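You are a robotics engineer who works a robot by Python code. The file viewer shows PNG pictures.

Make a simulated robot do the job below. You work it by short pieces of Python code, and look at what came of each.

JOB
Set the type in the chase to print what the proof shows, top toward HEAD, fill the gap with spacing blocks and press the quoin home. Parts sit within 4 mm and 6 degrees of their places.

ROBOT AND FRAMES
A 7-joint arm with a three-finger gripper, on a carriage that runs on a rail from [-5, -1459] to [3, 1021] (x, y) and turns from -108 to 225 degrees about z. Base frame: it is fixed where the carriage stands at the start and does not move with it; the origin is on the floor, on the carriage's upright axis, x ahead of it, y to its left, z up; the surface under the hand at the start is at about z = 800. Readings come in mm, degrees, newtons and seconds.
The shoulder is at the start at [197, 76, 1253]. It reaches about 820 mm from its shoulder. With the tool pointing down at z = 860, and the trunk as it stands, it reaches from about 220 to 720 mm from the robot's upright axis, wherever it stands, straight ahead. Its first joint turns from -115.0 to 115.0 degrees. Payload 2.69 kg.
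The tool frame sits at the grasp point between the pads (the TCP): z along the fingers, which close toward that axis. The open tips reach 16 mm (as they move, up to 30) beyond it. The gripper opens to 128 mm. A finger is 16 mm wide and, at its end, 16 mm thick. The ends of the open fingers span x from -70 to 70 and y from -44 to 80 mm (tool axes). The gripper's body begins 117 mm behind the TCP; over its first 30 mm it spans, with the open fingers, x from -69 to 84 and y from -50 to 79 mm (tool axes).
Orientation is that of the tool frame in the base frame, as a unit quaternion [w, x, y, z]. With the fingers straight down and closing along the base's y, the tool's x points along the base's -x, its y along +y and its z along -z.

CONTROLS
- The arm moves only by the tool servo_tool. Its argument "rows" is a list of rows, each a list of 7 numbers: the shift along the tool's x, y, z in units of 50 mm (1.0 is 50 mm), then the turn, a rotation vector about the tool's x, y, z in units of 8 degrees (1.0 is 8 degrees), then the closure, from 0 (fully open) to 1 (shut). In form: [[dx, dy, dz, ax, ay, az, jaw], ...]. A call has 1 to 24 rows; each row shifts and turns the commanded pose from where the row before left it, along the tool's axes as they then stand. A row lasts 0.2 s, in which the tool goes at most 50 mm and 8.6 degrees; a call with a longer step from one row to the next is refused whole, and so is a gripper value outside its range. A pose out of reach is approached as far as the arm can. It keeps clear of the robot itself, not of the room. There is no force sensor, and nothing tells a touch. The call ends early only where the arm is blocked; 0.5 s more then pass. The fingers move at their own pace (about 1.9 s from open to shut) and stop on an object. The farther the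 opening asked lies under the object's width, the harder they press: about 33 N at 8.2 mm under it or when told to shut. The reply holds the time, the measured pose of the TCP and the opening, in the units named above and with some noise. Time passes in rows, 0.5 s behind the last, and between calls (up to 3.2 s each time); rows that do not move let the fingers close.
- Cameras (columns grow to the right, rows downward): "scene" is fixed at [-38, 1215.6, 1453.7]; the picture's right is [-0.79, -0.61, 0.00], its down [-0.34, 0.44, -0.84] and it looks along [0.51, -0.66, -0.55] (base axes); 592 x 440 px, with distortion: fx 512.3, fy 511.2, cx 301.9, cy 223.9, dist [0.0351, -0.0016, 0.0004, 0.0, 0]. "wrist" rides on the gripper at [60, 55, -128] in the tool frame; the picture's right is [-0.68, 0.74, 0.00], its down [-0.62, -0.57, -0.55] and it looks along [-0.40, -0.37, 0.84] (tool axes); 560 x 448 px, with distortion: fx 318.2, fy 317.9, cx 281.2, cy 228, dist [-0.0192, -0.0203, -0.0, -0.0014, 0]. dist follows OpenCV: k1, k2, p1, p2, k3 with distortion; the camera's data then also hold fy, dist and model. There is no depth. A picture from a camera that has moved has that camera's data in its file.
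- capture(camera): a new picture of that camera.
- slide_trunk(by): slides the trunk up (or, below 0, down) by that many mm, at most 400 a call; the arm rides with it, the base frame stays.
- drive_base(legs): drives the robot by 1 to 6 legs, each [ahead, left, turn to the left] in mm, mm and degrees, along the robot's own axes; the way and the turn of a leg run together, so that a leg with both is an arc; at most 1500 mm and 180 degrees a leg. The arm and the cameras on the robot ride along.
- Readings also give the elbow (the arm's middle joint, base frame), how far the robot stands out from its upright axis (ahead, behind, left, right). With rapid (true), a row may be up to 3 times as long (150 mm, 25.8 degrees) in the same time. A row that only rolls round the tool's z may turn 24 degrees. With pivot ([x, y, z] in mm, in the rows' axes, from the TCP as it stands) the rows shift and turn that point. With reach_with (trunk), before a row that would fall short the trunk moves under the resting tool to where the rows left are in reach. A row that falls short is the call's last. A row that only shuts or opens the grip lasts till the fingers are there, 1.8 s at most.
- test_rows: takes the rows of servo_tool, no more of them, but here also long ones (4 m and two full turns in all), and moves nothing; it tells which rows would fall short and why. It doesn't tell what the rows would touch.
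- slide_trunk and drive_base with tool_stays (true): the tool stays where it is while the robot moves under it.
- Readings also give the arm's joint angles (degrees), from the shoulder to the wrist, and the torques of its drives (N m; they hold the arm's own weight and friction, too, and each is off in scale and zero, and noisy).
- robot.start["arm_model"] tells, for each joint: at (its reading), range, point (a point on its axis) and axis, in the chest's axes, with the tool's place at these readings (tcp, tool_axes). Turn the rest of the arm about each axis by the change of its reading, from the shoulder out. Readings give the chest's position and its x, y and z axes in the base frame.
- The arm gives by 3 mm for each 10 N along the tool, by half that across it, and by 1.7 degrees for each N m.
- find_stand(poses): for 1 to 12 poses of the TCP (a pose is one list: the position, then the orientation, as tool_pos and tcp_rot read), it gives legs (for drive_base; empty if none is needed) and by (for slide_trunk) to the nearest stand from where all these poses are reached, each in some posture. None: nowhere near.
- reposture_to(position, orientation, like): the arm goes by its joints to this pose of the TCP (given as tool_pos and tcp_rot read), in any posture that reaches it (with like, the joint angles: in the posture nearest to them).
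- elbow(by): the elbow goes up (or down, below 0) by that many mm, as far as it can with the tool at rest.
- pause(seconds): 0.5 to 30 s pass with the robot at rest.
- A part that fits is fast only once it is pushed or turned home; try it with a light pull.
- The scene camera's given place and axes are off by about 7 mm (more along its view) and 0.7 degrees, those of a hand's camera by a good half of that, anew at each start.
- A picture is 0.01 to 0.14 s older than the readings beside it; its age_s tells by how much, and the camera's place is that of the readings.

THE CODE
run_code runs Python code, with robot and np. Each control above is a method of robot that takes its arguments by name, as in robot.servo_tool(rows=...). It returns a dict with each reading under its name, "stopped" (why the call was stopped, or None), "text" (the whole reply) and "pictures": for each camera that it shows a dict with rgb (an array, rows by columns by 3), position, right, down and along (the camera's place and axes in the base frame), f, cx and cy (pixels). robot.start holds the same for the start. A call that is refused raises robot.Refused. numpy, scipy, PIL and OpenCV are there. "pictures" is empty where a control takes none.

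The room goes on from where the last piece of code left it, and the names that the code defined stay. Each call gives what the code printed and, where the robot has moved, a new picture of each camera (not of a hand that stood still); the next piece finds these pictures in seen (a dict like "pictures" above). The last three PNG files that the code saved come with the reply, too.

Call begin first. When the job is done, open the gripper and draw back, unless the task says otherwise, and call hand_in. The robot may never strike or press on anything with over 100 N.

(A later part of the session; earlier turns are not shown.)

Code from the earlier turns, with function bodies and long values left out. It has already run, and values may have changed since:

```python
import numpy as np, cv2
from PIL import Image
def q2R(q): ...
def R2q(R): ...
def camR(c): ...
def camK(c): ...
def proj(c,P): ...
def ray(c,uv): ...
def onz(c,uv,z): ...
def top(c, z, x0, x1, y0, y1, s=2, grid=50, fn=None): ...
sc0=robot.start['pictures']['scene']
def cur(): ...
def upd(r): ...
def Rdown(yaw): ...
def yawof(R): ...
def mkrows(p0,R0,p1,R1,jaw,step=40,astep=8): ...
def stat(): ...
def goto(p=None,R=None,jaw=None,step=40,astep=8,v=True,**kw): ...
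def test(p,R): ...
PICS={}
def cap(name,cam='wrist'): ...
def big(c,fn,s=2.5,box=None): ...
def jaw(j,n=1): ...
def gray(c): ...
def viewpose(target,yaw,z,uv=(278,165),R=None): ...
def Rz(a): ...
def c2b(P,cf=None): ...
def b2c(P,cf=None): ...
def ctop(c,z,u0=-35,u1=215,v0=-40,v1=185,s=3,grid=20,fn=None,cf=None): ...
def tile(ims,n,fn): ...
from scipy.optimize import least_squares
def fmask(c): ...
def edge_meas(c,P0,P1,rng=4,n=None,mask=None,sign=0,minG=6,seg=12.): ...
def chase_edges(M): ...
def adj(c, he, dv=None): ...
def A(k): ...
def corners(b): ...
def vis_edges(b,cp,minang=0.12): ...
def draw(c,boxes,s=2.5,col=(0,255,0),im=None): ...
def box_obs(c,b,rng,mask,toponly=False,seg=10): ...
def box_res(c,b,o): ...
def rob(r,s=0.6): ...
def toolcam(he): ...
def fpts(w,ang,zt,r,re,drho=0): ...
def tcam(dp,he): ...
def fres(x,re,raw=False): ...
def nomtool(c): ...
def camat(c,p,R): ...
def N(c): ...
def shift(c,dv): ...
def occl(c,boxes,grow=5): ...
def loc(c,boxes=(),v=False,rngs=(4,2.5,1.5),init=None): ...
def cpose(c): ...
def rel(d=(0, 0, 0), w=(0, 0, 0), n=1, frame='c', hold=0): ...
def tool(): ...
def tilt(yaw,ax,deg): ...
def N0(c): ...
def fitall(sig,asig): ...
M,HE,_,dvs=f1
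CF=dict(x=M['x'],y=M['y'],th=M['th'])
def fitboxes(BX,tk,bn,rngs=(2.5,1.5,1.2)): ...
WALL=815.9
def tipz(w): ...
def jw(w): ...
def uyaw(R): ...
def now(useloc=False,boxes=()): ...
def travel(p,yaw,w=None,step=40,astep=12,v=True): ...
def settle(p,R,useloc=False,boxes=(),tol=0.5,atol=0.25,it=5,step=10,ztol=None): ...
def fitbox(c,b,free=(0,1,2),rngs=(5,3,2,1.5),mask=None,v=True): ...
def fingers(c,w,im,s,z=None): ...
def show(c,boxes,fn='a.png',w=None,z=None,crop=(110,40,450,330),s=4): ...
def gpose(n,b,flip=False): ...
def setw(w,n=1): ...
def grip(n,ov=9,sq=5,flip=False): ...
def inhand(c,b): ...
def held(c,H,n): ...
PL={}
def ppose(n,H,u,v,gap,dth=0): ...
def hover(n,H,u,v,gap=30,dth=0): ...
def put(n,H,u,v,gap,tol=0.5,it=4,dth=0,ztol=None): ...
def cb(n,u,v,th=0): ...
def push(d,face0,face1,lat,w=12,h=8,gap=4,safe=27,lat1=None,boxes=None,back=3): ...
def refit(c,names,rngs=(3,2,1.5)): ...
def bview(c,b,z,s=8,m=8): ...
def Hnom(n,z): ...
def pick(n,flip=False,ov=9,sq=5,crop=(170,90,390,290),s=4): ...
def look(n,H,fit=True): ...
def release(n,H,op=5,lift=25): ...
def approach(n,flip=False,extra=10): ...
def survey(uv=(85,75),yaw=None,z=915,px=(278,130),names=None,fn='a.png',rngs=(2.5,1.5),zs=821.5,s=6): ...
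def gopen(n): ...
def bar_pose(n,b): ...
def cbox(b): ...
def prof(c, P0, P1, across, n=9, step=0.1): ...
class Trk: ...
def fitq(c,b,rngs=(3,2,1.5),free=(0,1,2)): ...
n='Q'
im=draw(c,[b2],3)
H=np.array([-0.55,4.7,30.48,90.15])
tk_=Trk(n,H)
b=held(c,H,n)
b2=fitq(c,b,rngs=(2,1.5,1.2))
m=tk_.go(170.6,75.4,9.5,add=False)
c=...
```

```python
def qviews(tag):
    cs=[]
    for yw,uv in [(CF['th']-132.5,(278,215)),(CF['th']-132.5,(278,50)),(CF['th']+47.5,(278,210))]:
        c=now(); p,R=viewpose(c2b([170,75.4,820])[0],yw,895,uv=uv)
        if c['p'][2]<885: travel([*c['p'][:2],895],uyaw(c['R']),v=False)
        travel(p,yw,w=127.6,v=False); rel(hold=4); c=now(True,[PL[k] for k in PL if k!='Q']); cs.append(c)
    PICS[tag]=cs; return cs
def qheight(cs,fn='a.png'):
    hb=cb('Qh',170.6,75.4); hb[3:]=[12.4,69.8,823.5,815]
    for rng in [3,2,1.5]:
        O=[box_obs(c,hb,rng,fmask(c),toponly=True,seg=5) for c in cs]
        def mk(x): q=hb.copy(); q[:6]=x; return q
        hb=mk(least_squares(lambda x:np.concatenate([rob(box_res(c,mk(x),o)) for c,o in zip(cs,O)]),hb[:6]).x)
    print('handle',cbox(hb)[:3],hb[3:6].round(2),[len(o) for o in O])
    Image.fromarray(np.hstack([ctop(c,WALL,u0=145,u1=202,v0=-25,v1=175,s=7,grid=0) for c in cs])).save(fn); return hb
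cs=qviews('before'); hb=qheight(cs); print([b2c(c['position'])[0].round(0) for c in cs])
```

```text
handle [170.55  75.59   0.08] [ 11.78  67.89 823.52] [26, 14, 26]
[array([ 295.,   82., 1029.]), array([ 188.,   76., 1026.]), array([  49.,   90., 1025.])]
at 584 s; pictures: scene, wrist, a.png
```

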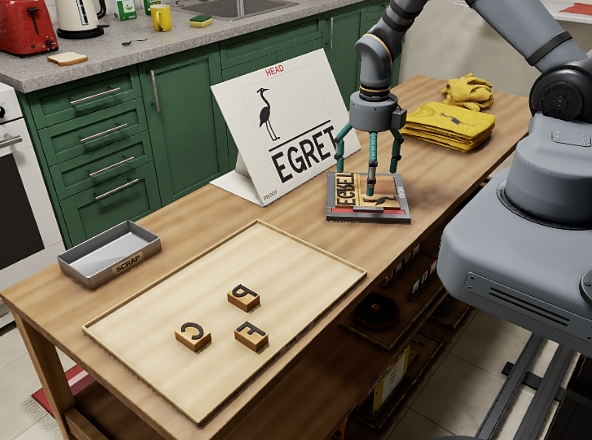

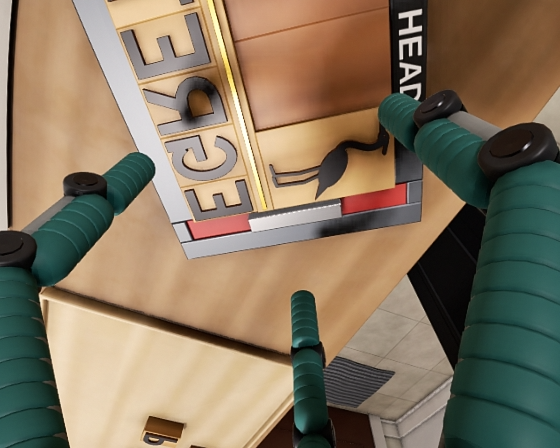

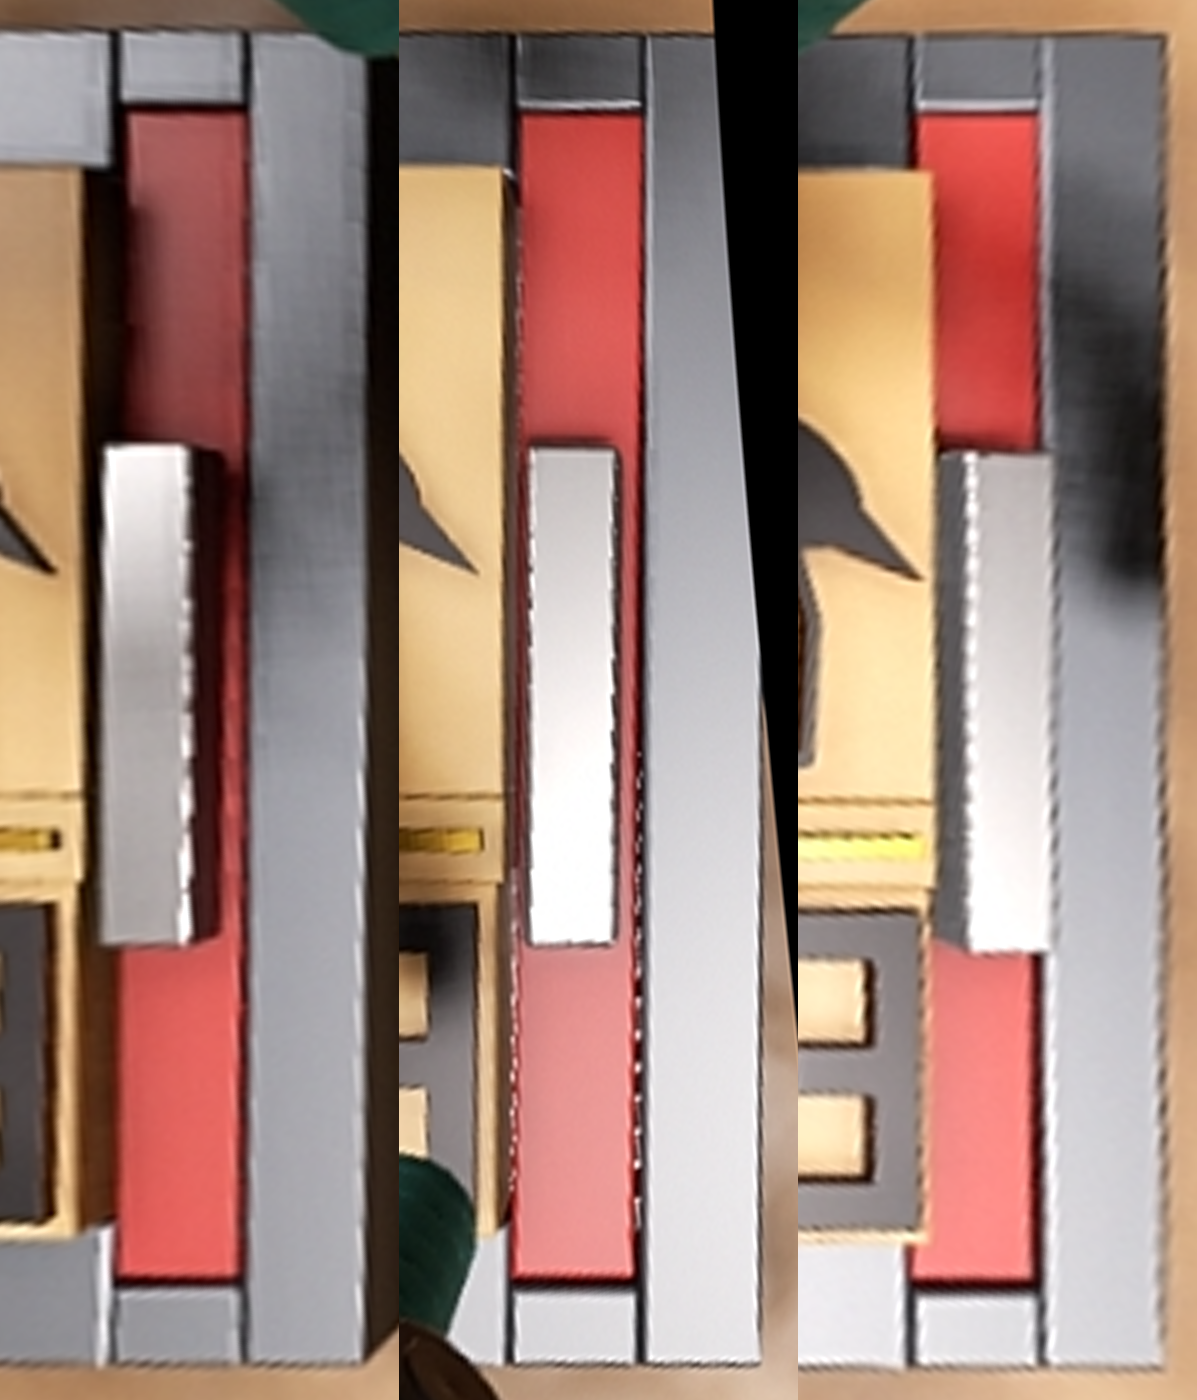

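```python
def pressq(maxd=10.5):
    w=35; rho=w/2+8; yw=CF['th']-90; R=Rdown(yw); bx=list(PL.values())
    P=lambda z:c2b([171.3+rho/2,75.5,z+tipz(w)])[0]
    travel(P(850),yw,w=w,v=False); rel(hold=8)
    settle(P(832),R,True,bx,tol=.7,it=3); c=settle(P(826),R,True,bx,tol=.5,it=4)
    z=c['p'][2]-tipz(w); d=823.5-z; tot=0
    for dz in [d]+[-1.5]*int(round(maxd/1.5)):
        r=rel((0,0,dz),n=2,hold=2); z+=dz; c=now(True,bx); q=cpose(c)
        print('cmd tip %.1f'%z,'tip %.2f'%(q[2]-tipz(w)),'u %.1f v %.1f'%(q[0]-rho/2,q[1]),'tilt',q[4:].round(2),r['joint torques'],r['gripper_width'])
        if r['stopped']: break
    return c,z
c,zc=pressq(); big(c,'a.png',3,(100,0,460,330))
```

```text
settle 3 err [-0.72 -0.04  0.56] [-0.21 -0.12  0.19]
 settle 4 err [-0.17  0.33 -0.09] [ 0.2  -0.12  0.01]
cmd tip 823.5 tip 824.40 u 171.2 v 75.4 tilt [-0.08  0.21] [0.75, -0.43, -12.9, -1.81, 0.09, 0.02, 0.01] 35.3
cmd tip 822.0 tip 824.15 u 171.4 v 75.1 tilt [-0.29  0.09] [-1.02, -1.11, -11.3, -2.19, 0.09, 0.0, 0.02] 35.3
cmd tip 820.5 tip 824.06 u 171.3 v 74.9 tilt [-0.32  0.14] [-0.72, -0.81, -10.83, -2.27, 0.05, -0.32, -0.09] 35.3
cmd tip 819.0 tip 823.91 u 171.3 v 75.0 tilt [-0.47  0.  ] [-0.13, -0.27, -9.19, -1.49, 0.01, -0.28, -0.03] 35.3
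cmd tip 817.5 tip 823.87 u 171.4 v 75.0 tilt [-0.55 -0.01] [-0.28, -0.32, -8.24, -1.7, 0.0, -0.34, 0.02] 35.3
cmd tip 816.0 tip 823.82 u 171.4 v 75.0 tilt [-0.62 -0.02] [-0.33, -0.27, -7.21, -1.04, 0.01, -0.35, -0.02] 35.3
cmd tip 814.5 tip 823.97 u 171.6 v 75.0 tilt [-0.67  0.13] [-0.19, -0.23, -6.68, -1.45, 0.02, -0.38, 0.02] 35.3
cmd tip 813.0 tip 823.90 u 171.6 v 74.8 tilt [-0.75  0.06] [-1.07, -0.83, -5.5, -1.18, 0.06, -0.82, 0.0] 35.3
at 602 s; pictures: scene, wrist, a.png
```

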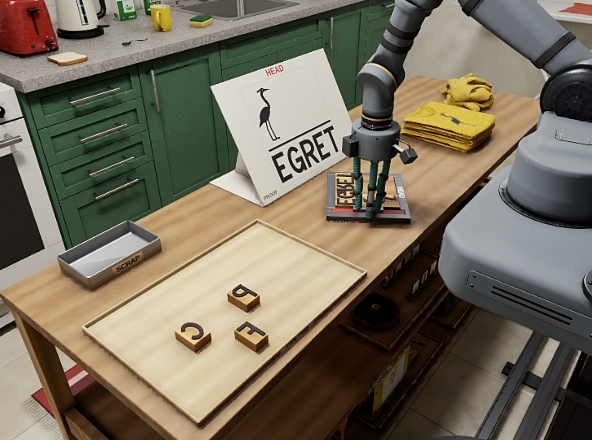

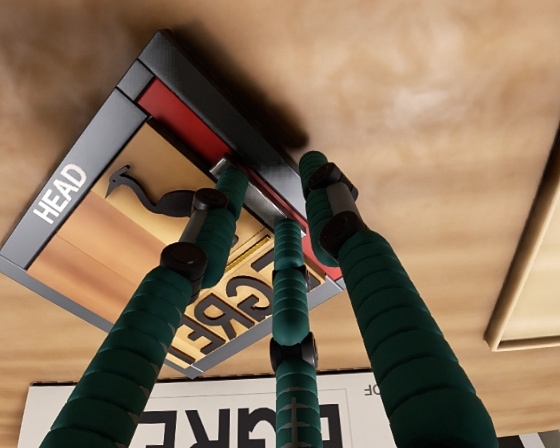

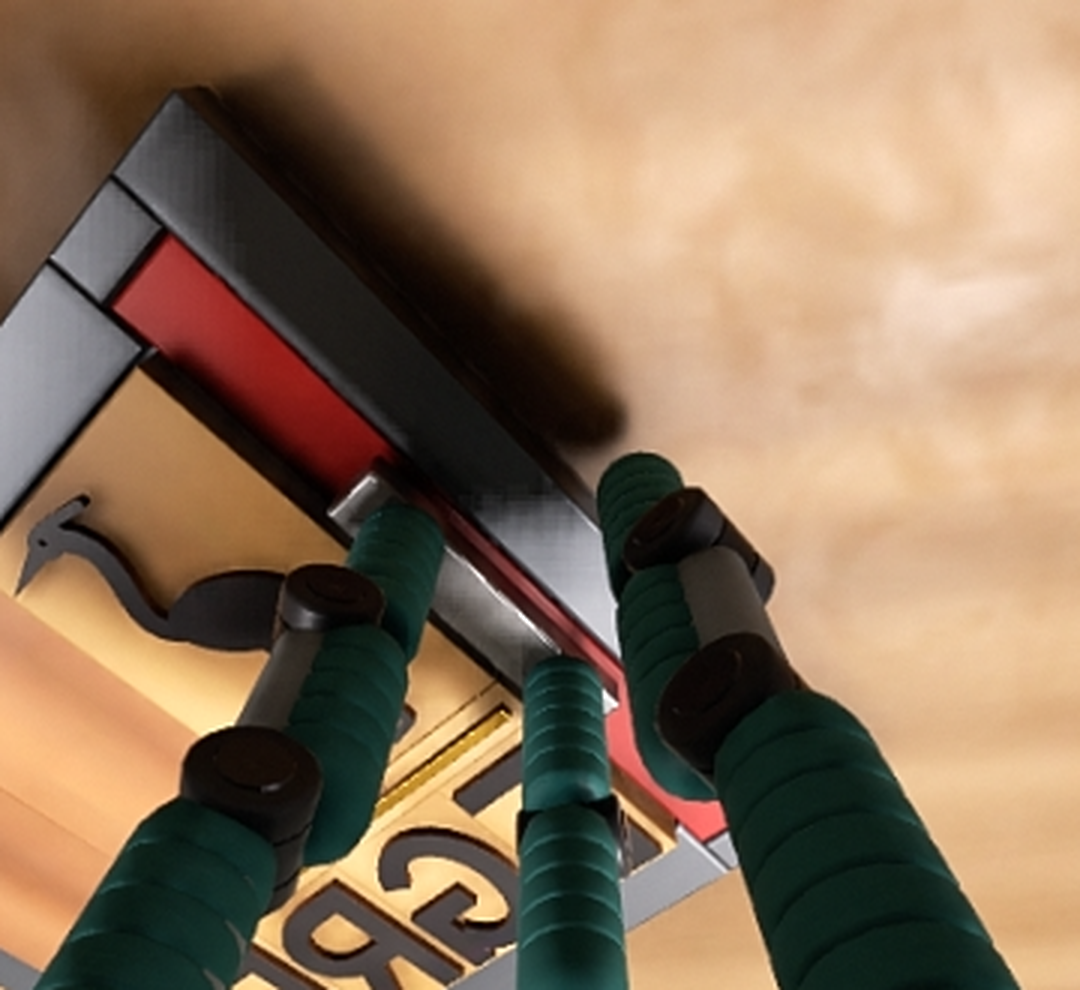

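```python
bx=list(PL.values())
for dz in [-1.5,-1.5]:
    r=rel((0,0,dz),n=2,hold=3); c=now(True,bx); q=cpose(c); print('tip %.2f'%(q[2]-tipz(35)),q[4:].round(2),r['joint torques'])
r=rel((0,0,14),n=5,hold=1); print(r['joint torques']); r=rel((0,0,20),n=3,hold=1)
# pinch the grip's two ends with the finger pair
wq=2*((69.8/2+8)/0.866-8); rho=wq/2+8; print(wq)
R=Rdown(CF['th']-90); wo=wq+9
Pq=lambda z:c2b([171.2+rho/2+0.8,75.5,z+tipz(wq)])[0]
travel(Pq(845),CF['th']-90,w=wo,v=False); rel(hold=6)
c=settle(Pq(830),R,True,bx,tol=.5,it=4)
show(c,[hb],w=wo,z=823.5,s=3,crop=(60,0,520,380));
```

```text
tip 823.88 [-0.83  0.06] [-1.32, -0.78, -4.97, -1.09, 0.16, -0.91, -0.03]
tip 823.69 [-0.99  0.07] [-0.69, -0.41, -3.67, -0.52, 0.01, -0.69, -0.05]
[-0.16, 0.1, -12.92, -2.79, 0.05, 0.17, -0.01]
83.07621247113164
 settle 4 err [-0.5   0.25  0.64] [0.02 0.17 0.08]
at 612 s; pictures: scene, wrist, a.png
```

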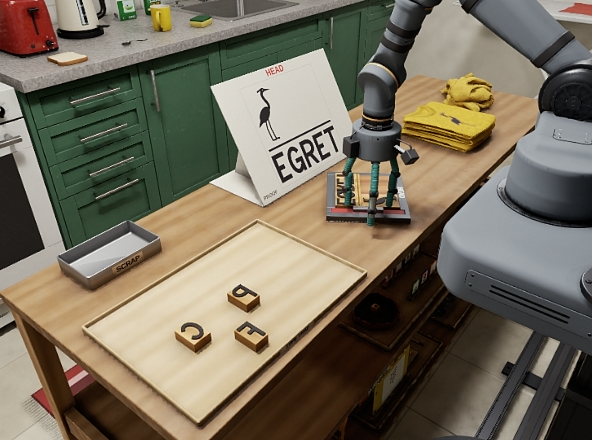

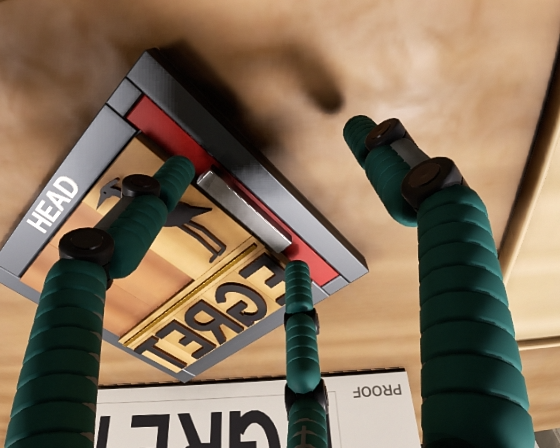

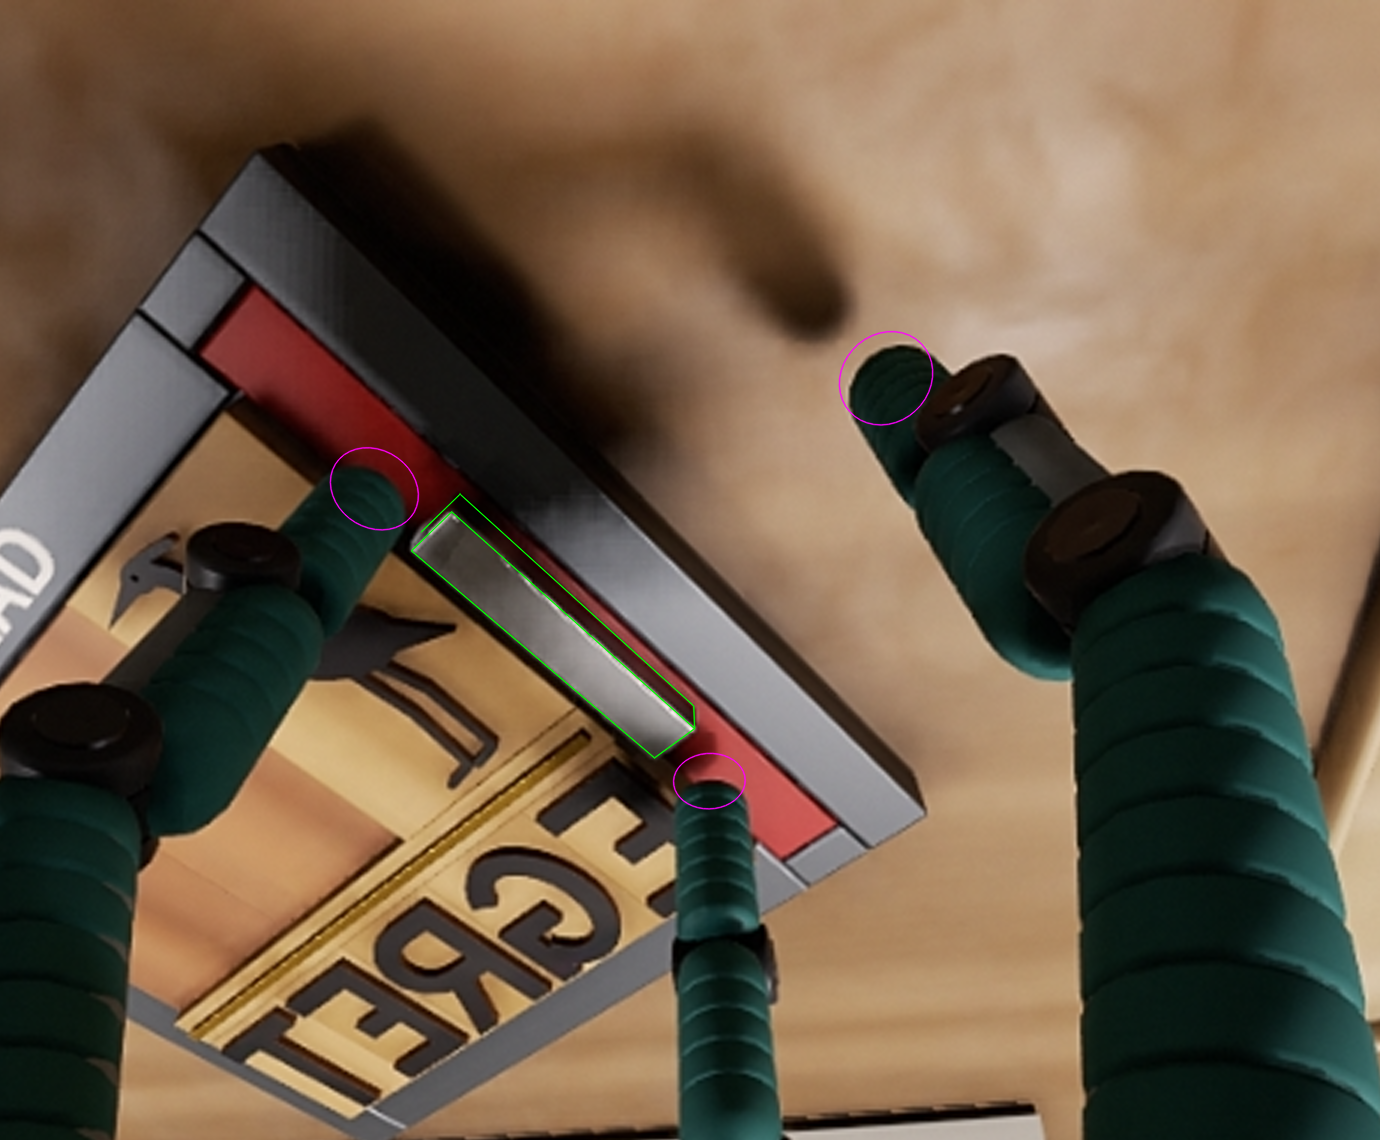

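```python
Pq=lambda z:c2b([173.0+rho/2,75.5,z+tipz(wq)])[0]
settle(Pq(824),R,True,bx,tol=.5,it=3); c=settle(Pq(817.8),R,True,bx,tol=.5,it=3)
setw(wq-4.5); r=rel(hold=2); print('w',r['gripper_width'])
c=now(True,bx); z0=c['p'][2]; print('z',z0,r['joint torques']); ims=[ctop(c,WALL,u0=145,u1=202,v0=-25,v1=175,s=6,grid=0)]
for i in range(3):
    r=rel((0,0,1.0),n=2,hold=2); c=now(True,bx); print('cmd +%d'%(i+1),'moved %.2f'%(c['p'][2]-z0),cpose(c)[4:].round(2),r['joint torques'],r['gripper_width'])
    ims.append(ctop(c,WALL,u0=145,u1=202,v0=-25,v1=175,s=6,grid=0))
r=rel((0,0,-3),n=3,hold=1); c=now(True,bx); print('back %.2f'%(c['p'][2]-z0),r['joint torques'])
tile(ims,4,'a.png')
```

```text
settle 1 err [-0.21  0.18  0.42] [0.02 0.15 0.07]
 settle 3 err [-1.1  -1.43 -0.66] [-0.03 -0.51 -0.44]
w 82.2
z 846.429254695177 [-0.31, -0.19, -12.7, -2.24, -0.02, 0.09, 0.1]
cmd +1 moved -0.02 [0.34 0.35] [-0.58, -0.79, -12.76, -1.83, 0.26, 0.47, -0.07] 82.2
cmd +2 moved 0.04 [0.42 0.35] [-0.57, -0.36, -14.1, -2.21, 0.01, 0.28, 0.06] 82.2
cmd +3 moved 0.22 [0.72 0.39] [-0.19, -0.46, -15.43, -2.95, 0.01, 0.07, 0.05] 82.2
back 0.01 [0.0, -0.81, -12.97, -2.09, 0.06, -0.22, -0.01]
at 619 s; pictures: scene, wrist, a.png
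```

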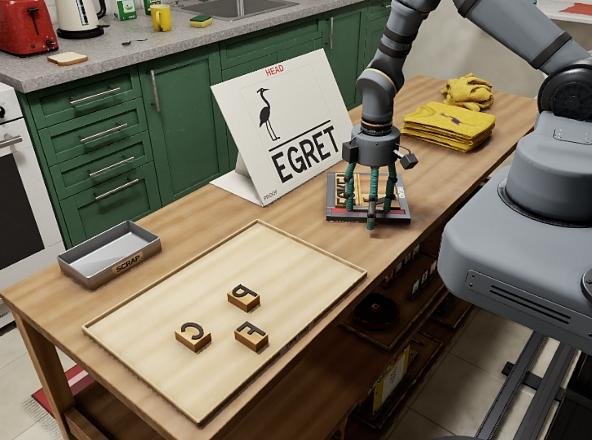

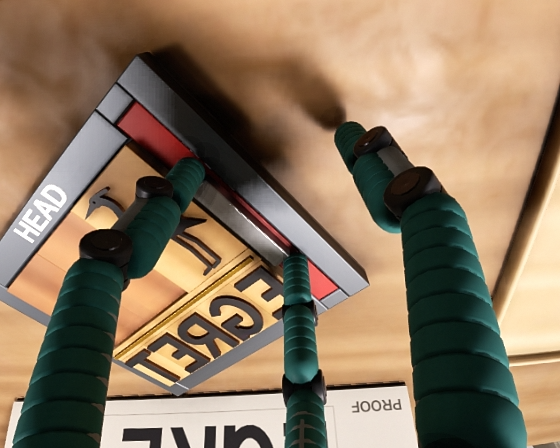

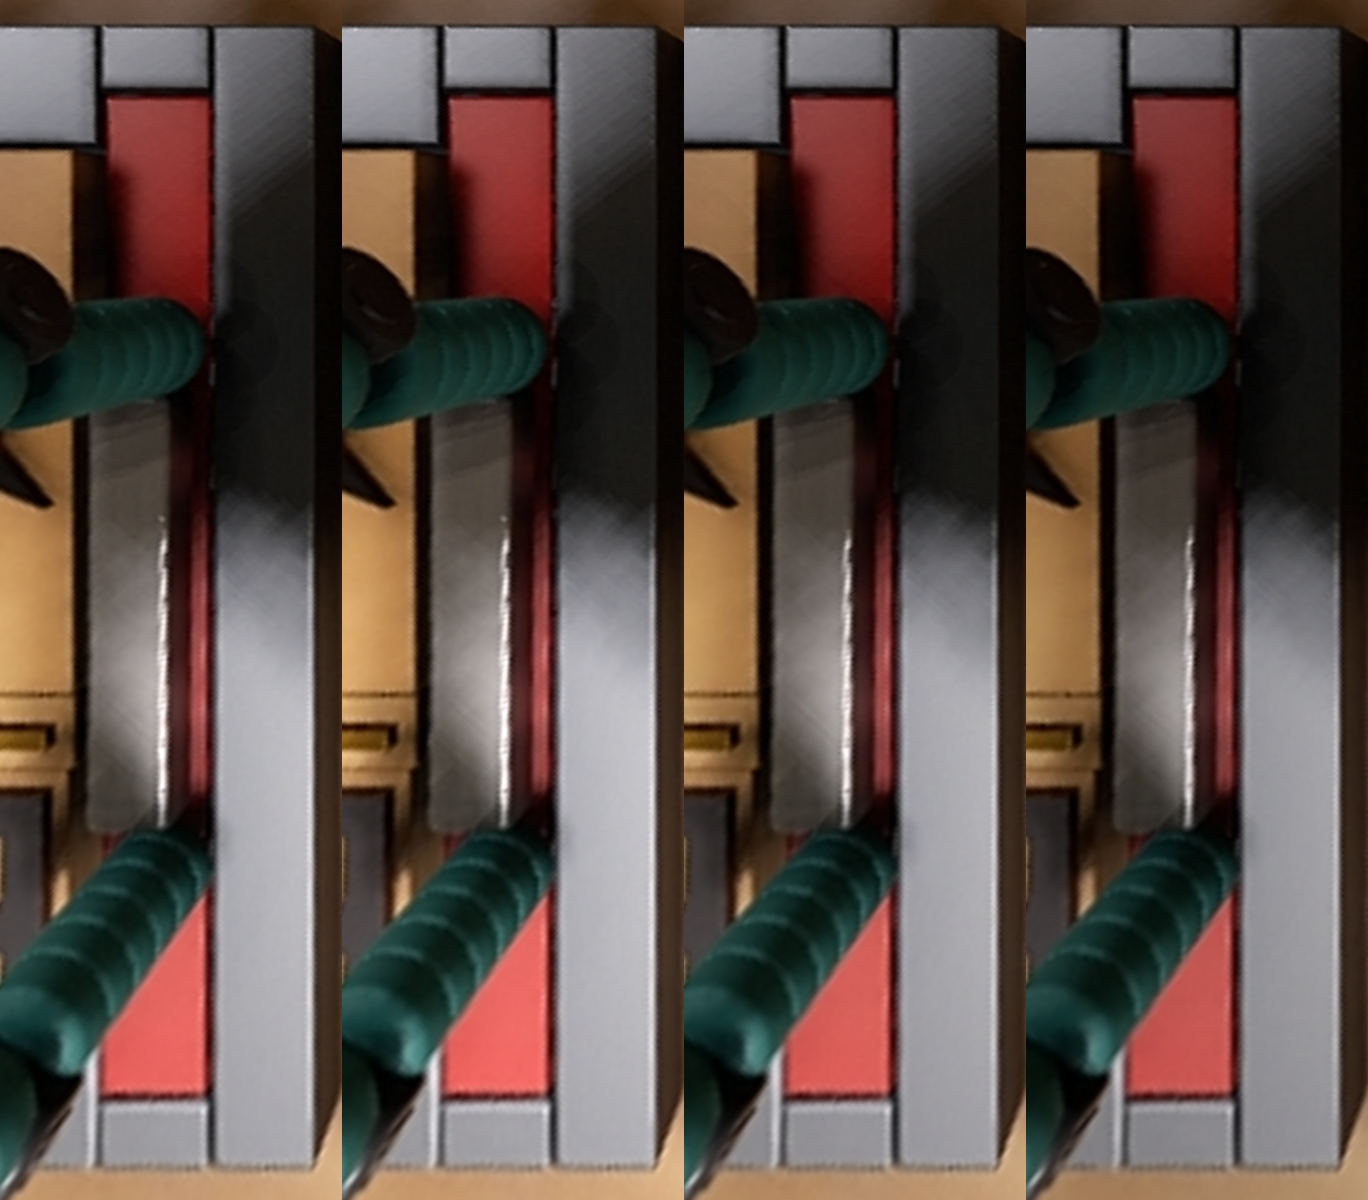

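```python
setw(wq+4); r=rel(hold=2); print(r['gripper_width']); rel((0,0,40),n=5,hold=1)
cs=qviews('after'); hb2=qheight(cs,'b.png')
c=survey(uv=(88,76),yaw=CF['th']-42.5,z=985,px=(278,125),names=[],zs=821.4,fn='a.png'); print(b2c(c['position']))
# height of each piece's top from the three oblique views plus this one
allc=cs+[c]
o=ctop(c,823,u0=-10,u1=170,v0=-8,v1=158,s=4,grid=0)[:,::-1]
Image.fromarray(np.ascontiguousarray(o)).save('c.png')
c0=N(PICS['x']); print('chase shift check (located - nominal):',(c['p']-c0['p']).round(2))
```

```text
87.2
handle [170.42  75.08   0.11] [ 11.76  67.9  823.52] [26, 14, 26]
[[  85.34222716  159.61417963 1117.75877511]]
chase shift check (located - nominal): [-0.53 -0.03  1.08]
at 637 s; pictures: scene, wrist, b.png, a.png, c.png
```

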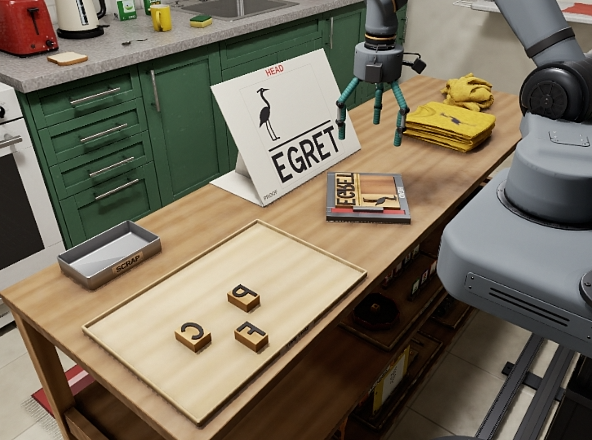

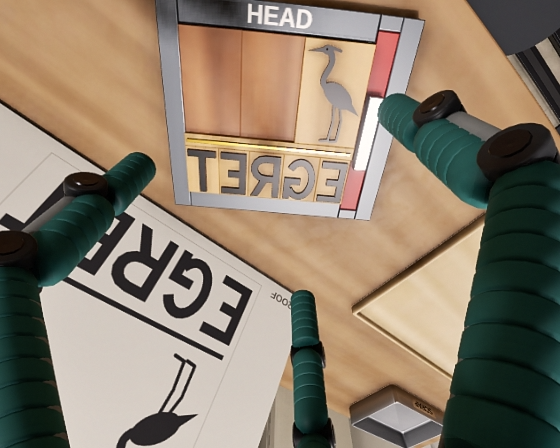

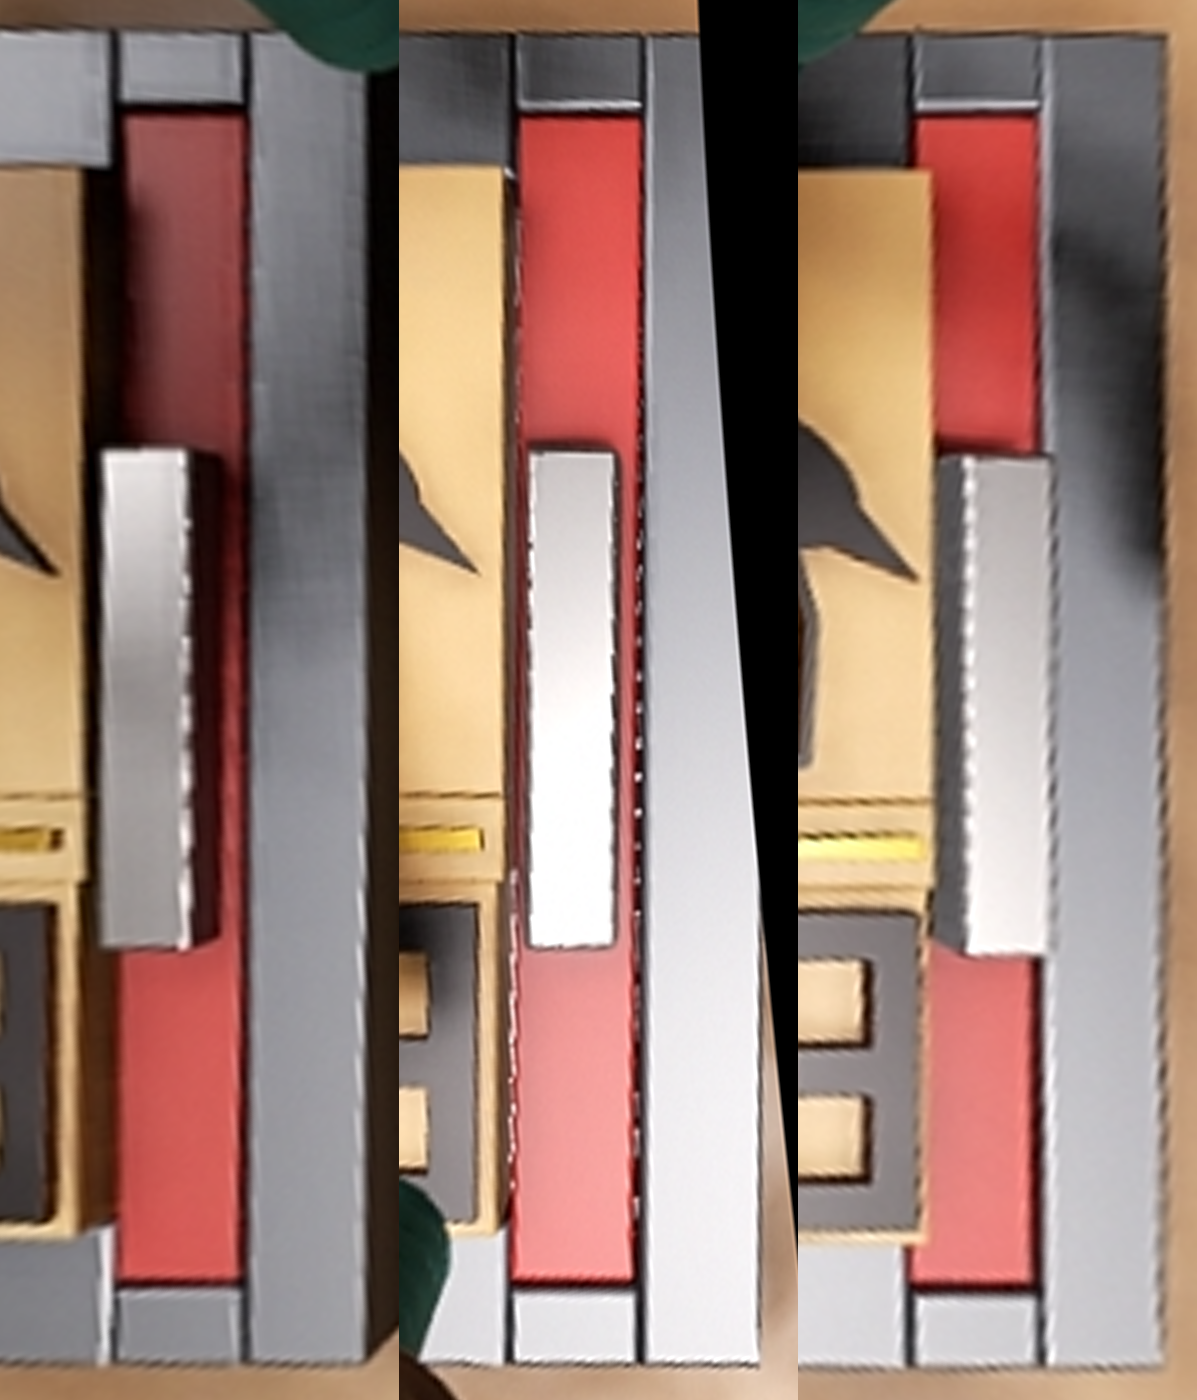

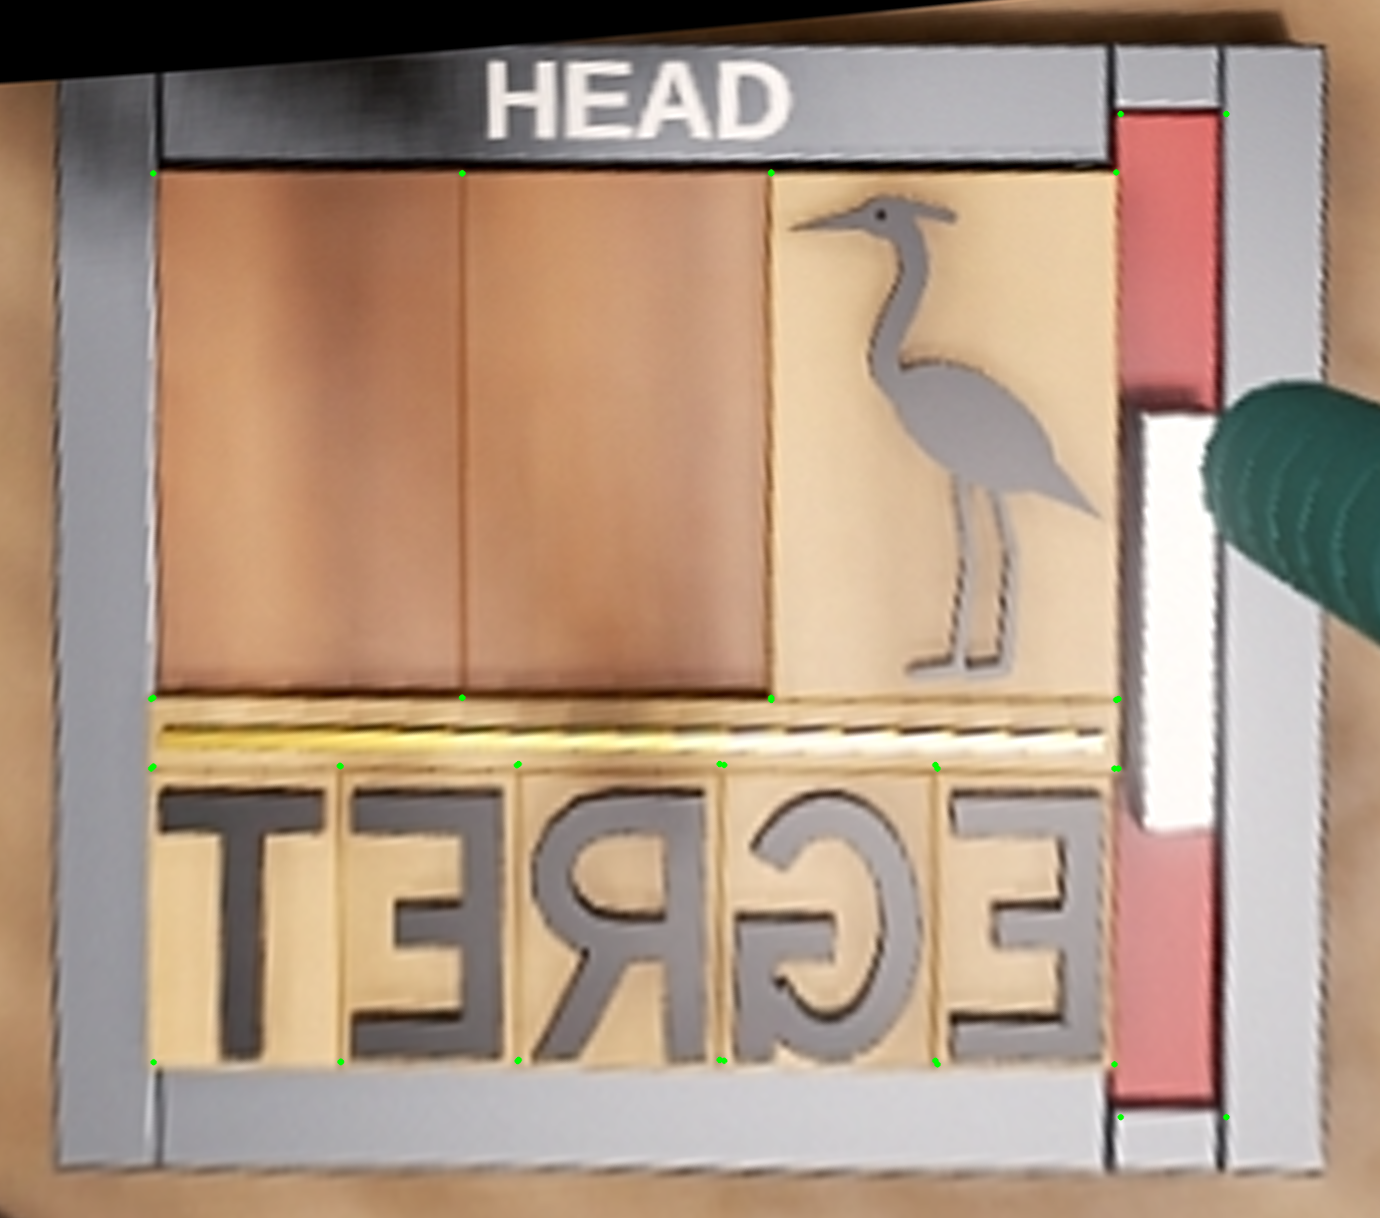

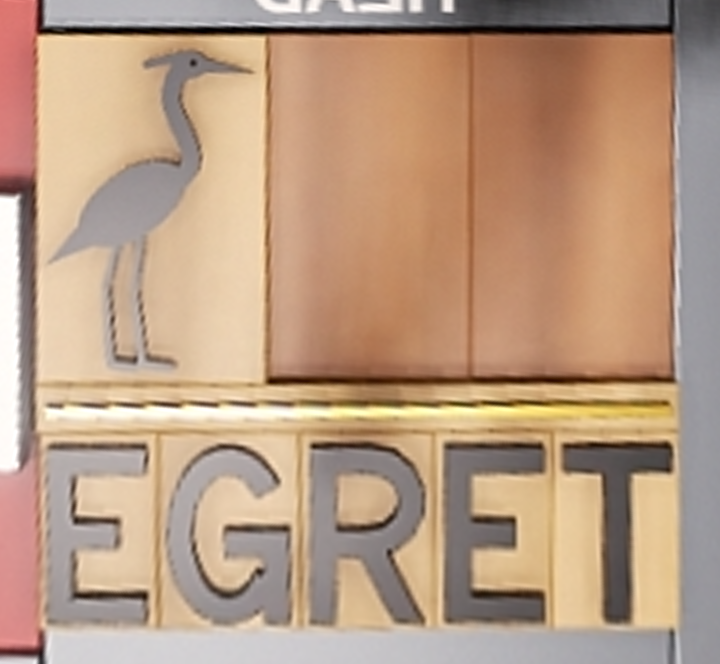

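```python
travel([450,330,1090],40,w=127.6); jaw(0.0); upd(robot.pause(seconds=2)); stat()
s=cap('end','scene')
tile([cv2.resize(x[30:440,0:520],None,fx=1.7,fy=1.7,interpolation=cv2.INTER_CUBIC) for x in [sc0['rgb'],s['rgb']]],2,'a.png')
```

```text
t 638.8 pos [ 450.5  327.9 1091.5] yaw 40.1 zax [ 0.002  0.001 -1.   ] w 127.3 J [66.3, -62.3, 13.4, 103.7, -20.5, 73.9, -64.6] base [-1.9, 493.8, 0.1]
t 641.2 pos [ 450.1  327.7 1091.7] yaw 40.1 zax [ 0.003  0.003 -1.   ] w 127.3 J [66.3, -62.3, 13.5, 103.6, -20.5, 74.0, -64.8] base [-1.9, 493.8, 0.1]
at 641 s; pictures: scene, wrist, a.png
```

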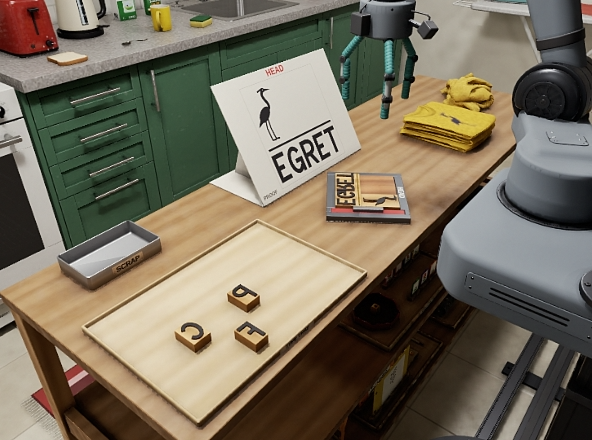

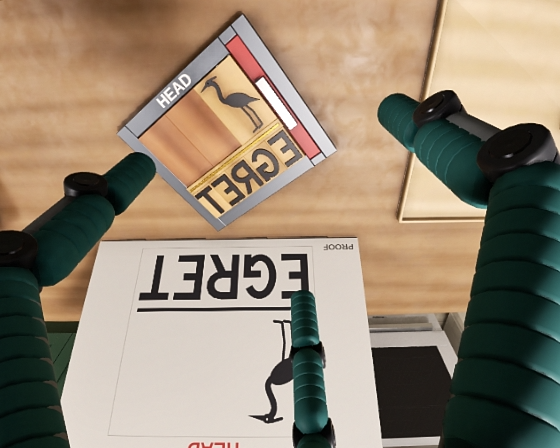

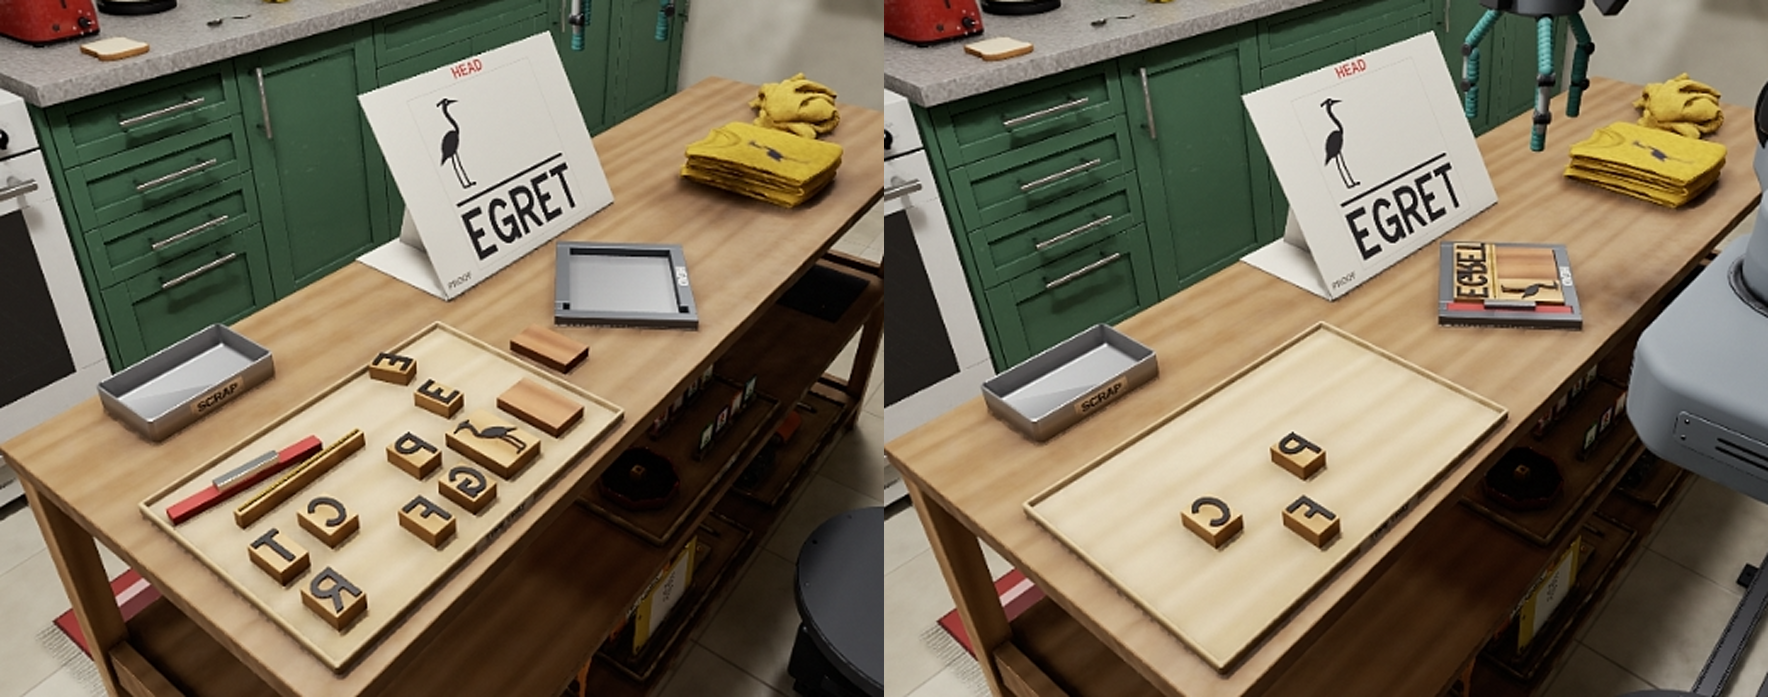

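Request:
hand_in()

```text
Handed in.
```

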